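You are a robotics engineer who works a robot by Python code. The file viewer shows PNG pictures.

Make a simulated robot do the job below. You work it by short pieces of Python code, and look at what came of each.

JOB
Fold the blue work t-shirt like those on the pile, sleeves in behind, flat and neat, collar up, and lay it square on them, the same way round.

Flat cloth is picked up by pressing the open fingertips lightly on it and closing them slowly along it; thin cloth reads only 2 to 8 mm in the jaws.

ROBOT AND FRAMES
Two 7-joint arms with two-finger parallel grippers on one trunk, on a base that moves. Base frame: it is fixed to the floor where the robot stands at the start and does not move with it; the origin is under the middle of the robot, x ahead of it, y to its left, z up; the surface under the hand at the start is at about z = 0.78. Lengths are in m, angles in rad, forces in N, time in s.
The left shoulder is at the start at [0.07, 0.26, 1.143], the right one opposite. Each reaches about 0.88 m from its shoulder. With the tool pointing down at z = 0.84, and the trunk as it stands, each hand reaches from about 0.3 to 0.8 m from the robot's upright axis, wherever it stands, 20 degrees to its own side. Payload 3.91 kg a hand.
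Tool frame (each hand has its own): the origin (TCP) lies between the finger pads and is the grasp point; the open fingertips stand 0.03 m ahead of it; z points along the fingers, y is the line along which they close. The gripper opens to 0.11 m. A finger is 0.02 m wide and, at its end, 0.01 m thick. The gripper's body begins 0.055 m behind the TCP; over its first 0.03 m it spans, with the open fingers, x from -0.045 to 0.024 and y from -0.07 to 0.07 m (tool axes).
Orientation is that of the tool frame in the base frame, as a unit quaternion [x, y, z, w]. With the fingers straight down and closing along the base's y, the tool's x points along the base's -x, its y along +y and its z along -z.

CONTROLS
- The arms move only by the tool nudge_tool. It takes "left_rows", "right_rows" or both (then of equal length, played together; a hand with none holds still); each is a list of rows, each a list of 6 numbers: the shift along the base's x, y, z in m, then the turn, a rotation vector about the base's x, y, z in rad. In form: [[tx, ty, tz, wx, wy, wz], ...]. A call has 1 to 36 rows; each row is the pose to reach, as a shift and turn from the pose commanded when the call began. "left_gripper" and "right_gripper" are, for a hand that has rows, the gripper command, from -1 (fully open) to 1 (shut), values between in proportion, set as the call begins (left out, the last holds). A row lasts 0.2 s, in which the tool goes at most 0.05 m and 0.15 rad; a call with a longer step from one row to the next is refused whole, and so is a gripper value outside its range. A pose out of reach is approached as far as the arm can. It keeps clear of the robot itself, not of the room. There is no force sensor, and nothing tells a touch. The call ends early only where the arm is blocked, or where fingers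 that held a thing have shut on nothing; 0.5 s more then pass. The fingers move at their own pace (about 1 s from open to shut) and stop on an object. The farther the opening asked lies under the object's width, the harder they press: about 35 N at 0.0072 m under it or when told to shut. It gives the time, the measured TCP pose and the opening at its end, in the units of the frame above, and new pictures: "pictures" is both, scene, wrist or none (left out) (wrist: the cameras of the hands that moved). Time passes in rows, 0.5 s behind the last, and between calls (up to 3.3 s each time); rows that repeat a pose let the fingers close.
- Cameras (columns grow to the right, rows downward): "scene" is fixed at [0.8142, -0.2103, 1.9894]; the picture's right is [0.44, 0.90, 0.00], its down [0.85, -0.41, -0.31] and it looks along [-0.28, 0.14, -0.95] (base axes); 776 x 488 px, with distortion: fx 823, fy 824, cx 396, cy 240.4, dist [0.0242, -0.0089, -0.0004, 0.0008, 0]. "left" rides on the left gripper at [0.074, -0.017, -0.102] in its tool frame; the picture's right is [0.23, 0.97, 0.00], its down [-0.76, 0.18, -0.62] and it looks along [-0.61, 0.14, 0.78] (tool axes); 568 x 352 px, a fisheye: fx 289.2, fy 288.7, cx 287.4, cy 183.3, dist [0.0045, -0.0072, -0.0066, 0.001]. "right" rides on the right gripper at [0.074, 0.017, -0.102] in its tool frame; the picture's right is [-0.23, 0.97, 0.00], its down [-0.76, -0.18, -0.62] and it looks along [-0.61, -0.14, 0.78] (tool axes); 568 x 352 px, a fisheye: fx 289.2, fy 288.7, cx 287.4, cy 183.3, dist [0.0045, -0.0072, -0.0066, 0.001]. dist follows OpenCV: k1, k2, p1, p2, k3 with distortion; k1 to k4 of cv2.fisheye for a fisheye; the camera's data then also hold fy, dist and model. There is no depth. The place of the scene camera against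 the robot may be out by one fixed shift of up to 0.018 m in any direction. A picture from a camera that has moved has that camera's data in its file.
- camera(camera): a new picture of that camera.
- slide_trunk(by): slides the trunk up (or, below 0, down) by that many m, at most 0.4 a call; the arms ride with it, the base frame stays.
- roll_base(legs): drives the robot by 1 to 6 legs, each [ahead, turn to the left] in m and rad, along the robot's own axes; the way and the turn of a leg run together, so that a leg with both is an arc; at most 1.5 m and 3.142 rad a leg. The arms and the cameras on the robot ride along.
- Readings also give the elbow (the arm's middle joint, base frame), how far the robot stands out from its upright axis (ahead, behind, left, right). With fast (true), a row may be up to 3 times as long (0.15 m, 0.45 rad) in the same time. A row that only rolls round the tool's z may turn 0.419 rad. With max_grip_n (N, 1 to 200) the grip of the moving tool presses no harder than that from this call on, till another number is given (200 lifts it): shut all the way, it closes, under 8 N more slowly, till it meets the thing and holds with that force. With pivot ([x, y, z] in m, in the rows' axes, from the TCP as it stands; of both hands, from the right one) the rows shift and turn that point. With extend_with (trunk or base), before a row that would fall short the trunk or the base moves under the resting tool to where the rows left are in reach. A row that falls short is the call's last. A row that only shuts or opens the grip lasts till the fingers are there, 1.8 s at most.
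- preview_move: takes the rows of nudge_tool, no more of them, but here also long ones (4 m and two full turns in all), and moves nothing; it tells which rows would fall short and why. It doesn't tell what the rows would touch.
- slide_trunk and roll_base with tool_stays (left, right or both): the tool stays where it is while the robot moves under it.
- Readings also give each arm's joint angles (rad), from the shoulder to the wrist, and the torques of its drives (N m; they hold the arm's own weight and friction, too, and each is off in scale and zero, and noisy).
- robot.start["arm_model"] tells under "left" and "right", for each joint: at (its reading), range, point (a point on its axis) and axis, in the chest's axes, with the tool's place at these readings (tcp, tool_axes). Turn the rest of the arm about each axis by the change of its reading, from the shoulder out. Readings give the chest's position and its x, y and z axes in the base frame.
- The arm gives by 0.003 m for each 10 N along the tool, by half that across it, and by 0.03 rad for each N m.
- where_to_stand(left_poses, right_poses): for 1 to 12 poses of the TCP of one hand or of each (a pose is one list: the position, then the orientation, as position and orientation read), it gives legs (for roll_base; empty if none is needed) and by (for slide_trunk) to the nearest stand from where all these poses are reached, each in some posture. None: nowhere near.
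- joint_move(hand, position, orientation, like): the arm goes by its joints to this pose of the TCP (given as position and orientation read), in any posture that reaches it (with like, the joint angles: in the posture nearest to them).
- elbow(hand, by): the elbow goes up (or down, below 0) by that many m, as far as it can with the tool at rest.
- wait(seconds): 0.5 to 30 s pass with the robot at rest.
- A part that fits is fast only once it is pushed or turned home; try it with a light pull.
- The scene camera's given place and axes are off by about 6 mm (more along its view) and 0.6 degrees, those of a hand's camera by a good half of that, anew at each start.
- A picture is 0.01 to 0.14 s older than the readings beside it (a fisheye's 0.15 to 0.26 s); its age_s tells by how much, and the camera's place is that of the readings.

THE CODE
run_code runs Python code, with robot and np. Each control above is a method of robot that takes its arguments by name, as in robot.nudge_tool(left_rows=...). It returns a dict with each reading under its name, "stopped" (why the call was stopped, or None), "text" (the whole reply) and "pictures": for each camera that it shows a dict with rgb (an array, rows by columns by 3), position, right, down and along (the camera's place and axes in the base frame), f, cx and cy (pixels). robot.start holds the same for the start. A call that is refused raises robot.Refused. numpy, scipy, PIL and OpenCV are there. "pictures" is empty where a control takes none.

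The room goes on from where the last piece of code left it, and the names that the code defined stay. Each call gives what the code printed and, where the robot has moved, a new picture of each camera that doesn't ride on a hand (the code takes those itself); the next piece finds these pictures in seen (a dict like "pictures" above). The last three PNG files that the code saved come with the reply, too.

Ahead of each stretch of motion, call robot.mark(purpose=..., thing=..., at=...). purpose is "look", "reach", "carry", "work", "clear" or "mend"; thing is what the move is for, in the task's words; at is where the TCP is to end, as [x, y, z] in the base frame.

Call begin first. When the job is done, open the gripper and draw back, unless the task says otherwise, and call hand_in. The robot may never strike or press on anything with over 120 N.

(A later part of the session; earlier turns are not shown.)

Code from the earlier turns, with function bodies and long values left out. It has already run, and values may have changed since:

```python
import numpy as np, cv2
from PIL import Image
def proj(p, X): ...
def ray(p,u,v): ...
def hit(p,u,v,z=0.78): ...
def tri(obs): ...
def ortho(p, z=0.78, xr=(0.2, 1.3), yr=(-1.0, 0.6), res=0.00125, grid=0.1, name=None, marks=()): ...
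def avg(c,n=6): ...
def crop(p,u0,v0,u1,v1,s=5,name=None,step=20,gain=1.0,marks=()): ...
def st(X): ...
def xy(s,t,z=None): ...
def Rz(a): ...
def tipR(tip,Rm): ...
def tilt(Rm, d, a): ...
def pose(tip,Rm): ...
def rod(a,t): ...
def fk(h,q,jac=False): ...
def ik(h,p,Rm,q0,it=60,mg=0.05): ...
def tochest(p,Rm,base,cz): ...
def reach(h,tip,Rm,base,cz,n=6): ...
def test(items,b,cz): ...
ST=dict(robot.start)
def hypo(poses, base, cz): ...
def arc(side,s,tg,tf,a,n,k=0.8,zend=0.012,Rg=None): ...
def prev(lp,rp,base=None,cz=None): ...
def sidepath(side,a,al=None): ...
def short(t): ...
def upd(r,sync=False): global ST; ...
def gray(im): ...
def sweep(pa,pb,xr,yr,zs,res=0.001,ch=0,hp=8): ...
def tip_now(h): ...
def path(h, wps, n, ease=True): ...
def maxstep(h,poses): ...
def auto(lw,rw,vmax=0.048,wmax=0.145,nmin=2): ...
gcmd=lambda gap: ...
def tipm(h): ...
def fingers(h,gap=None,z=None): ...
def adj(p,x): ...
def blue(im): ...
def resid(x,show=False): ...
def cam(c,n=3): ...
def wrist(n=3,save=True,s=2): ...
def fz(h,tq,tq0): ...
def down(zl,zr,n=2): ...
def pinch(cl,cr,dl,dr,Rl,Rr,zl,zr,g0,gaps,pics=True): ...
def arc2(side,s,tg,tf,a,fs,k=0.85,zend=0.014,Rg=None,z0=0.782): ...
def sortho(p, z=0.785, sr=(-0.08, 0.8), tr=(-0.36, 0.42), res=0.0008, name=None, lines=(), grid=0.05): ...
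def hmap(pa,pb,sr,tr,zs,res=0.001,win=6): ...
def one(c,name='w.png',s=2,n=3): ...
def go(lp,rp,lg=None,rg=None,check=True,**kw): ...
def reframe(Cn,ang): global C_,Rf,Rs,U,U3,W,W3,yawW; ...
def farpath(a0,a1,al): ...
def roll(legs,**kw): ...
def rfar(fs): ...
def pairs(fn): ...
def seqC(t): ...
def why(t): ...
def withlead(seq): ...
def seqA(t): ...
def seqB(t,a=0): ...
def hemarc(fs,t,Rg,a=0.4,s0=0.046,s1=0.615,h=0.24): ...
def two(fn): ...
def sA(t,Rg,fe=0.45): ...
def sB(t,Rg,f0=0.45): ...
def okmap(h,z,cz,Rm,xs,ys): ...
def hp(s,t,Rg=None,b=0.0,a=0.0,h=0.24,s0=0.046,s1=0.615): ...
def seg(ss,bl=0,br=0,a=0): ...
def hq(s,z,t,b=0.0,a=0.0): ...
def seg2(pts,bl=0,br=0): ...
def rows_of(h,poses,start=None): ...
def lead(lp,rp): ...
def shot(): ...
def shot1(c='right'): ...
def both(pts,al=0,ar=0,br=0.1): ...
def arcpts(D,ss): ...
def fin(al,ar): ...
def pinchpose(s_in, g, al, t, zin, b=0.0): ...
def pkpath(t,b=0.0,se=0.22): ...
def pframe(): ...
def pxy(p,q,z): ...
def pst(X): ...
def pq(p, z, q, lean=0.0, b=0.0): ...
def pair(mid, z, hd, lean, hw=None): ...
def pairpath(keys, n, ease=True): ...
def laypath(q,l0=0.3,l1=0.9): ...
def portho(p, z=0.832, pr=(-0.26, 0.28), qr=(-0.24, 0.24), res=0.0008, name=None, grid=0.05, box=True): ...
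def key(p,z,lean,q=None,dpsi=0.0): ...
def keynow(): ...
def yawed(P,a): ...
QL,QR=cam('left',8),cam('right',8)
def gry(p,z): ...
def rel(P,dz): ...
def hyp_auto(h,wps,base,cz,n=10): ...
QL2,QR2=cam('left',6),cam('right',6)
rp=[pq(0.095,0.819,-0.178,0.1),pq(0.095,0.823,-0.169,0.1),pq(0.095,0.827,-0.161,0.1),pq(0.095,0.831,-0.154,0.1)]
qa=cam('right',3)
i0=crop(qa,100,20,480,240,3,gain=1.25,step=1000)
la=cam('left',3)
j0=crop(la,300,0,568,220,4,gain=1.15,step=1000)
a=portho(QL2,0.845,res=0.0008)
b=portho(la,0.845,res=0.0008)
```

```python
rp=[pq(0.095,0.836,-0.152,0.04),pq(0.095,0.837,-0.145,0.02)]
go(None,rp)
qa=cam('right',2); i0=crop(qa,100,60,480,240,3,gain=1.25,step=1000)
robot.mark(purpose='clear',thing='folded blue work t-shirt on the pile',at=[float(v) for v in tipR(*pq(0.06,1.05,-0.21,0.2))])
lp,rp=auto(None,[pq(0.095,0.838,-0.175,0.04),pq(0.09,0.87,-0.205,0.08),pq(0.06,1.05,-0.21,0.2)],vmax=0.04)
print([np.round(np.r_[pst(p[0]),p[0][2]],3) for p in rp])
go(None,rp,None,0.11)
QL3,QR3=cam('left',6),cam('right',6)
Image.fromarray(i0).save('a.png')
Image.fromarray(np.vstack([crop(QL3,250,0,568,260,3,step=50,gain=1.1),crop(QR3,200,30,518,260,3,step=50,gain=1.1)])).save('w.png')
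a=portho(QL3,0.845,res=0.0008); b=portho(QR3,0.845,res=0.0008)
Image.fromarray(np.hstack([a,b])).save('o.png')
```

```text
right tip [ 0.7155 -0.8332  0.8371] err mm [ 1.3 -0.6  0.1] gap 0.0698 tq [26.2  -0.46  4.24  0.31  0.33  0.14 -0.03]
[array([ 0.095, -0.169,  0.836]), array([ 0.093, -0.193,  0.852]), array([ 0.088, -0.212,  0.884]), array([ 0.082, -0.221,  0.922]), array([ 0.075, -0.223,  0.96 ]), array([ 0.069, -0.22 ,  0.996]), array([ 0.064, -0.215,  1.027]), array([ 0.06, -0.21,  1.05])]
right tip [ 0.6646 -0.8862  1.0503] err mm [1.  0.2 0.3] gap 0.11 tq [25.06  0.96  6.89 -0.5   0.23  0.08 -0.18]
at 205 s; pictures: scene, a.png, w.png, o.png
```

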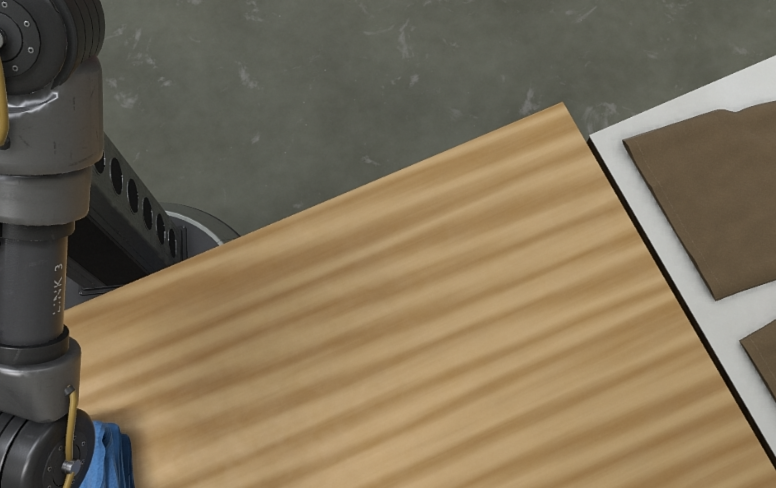

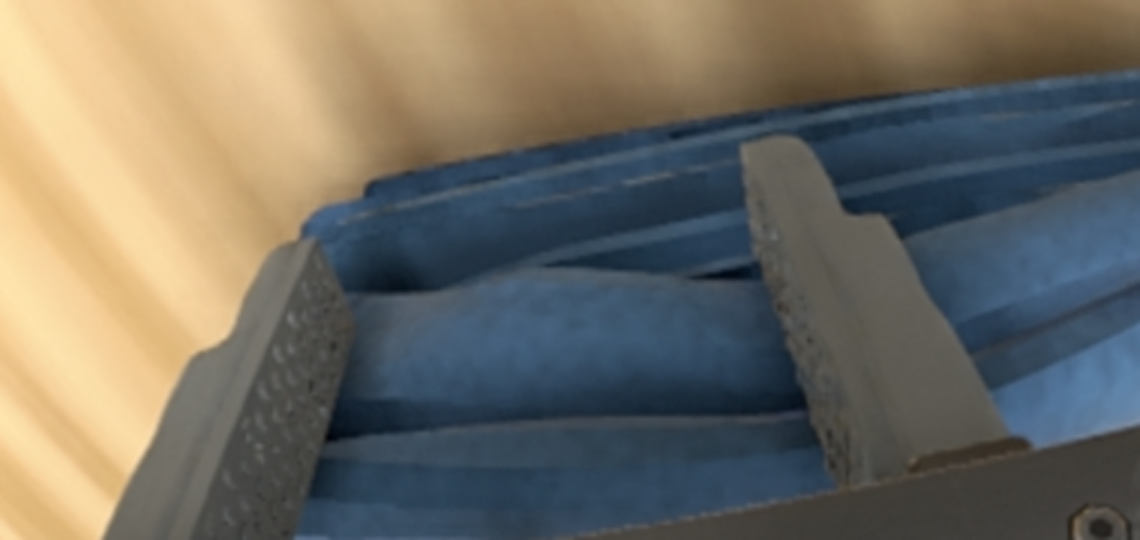

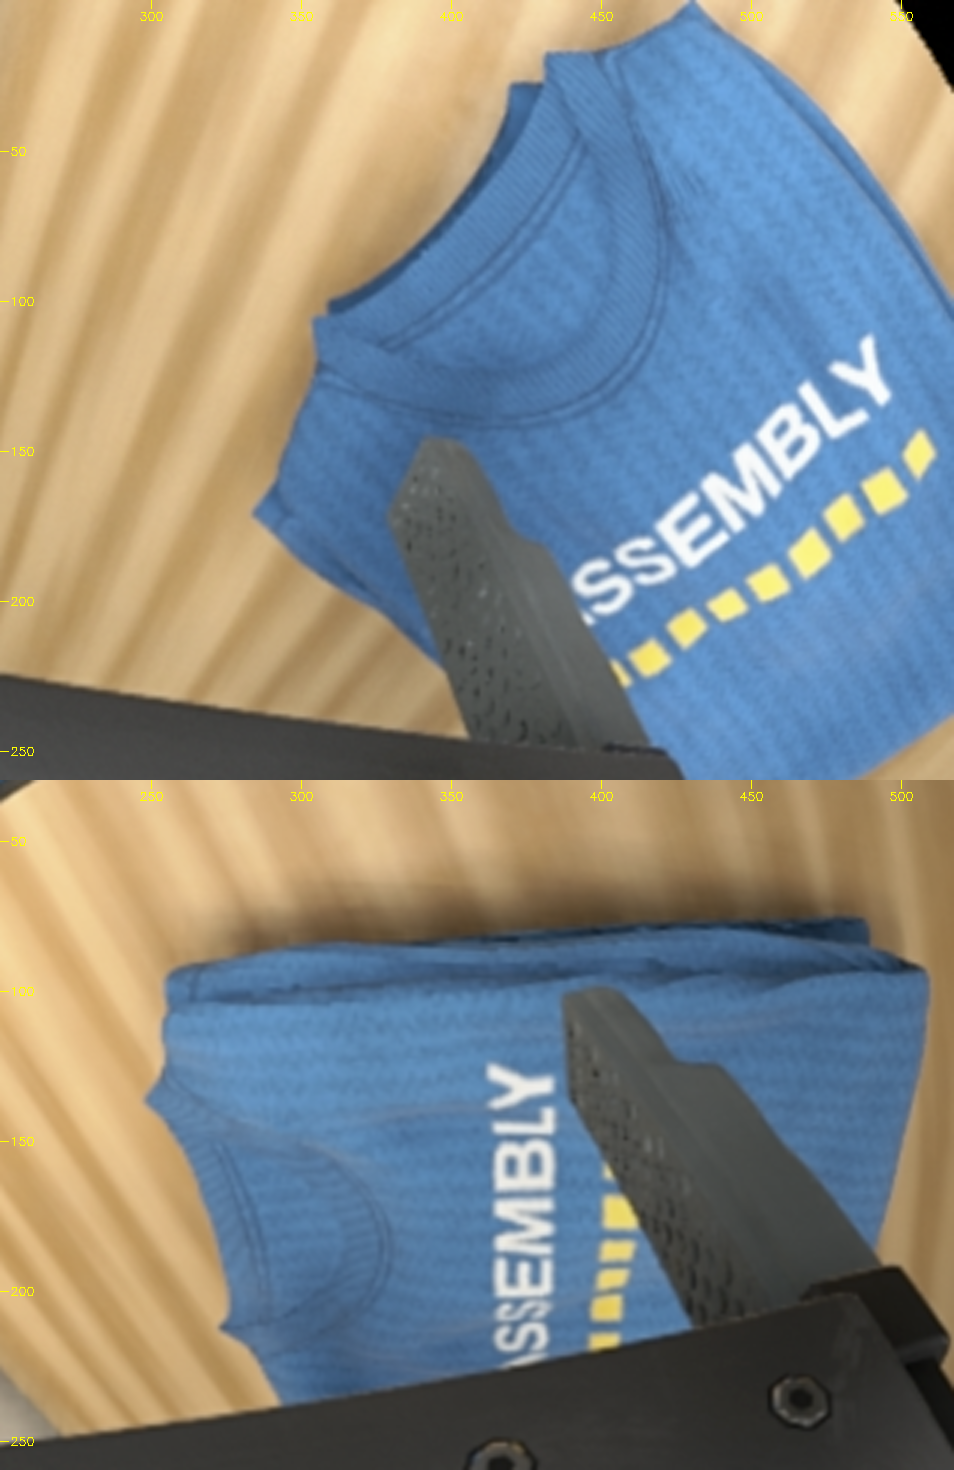

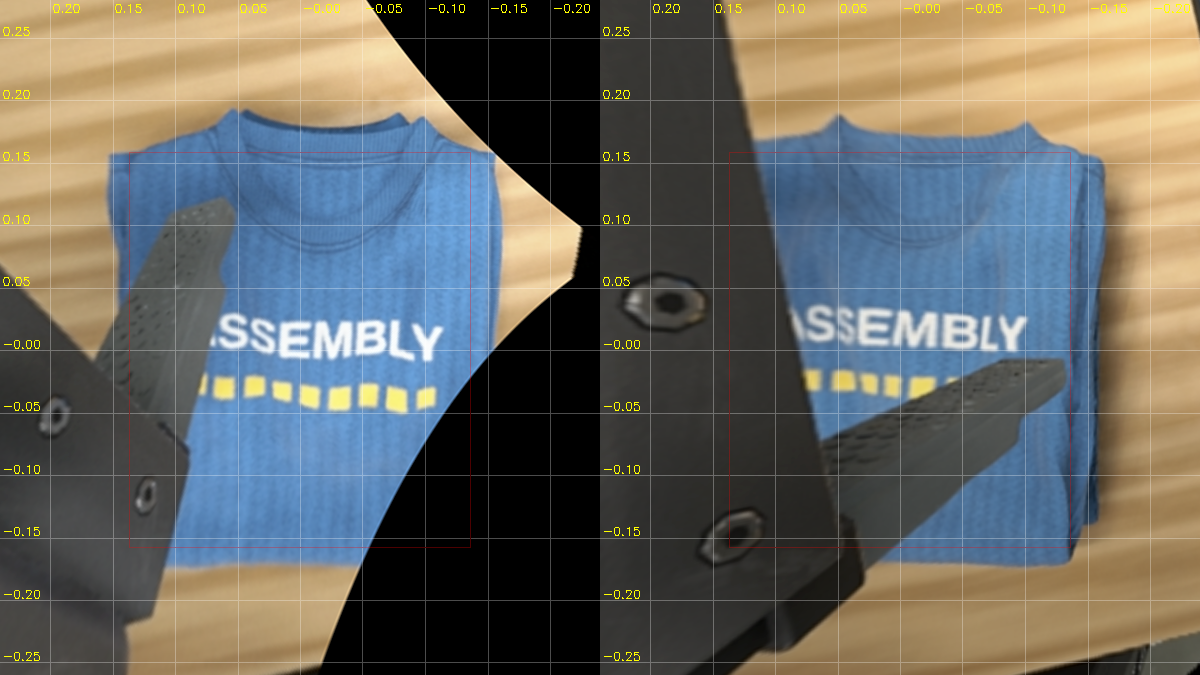

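```python
QL4,QR4=cam('left',4),cam('right',4)
for n,obs in (('hem R',[(QL4,481,1),(QR4,255.5,94)]),('neck R',[(QL4,431,17.5),(QR4,247.5,136)]),('neck L',[(QL4,353.5,105.5),(QR4,272.5,212)])):
    X,e=tri(obs); print(n,np.round(pst(X),3),round(X[2],3),e)
for n,u,v in (('R edge',310,83),('R edge',380,83),('R edge',440,78)):
    print(n,np.round(pst(hit(QR4,u,v,0.836)),3))
print('hem L',np.round(pst(hit(QL4,333.5,170.5,0.855)),3))
print('change',np.abs(QL4['rgb'].astype(float)-QL3['rgb']).mean(),np.abs(QR4['rgb'].astype(float)-QR3['rgb']).mean())
print(ST['left_finger_gap'],ST['right_finger_gap'],tipm('left'),tipm('right'))
```

```text
hem R [ 0.156 -0.157] 0.835 [array([-0.1, -0.4]), array([0.3, 0.1])]
neck R [ 0.188 -0.098] 0.836 [array([0.1, 0.2]), array([-0.2, -0.1])]
neck L [0.194 0.058] 0.834 [array([0. , 0.2]), array([-0.1, -0.1])]
R edge [ 0.083 -0.161]
R edge [-0.001 -0.151]
R edge [-0.076 -0.153]
hem L [0.157 0.145]
change 2.913487315941101 1.0909824477166026
0.11 0.11 [ 0.849  -0.7162  1.0771] [ 0.6646 -0.8862  1.0503]
at 205 s; pictures: none, as the robot has not moved
```

Request:
hand_in()

```text
Handed in.
```

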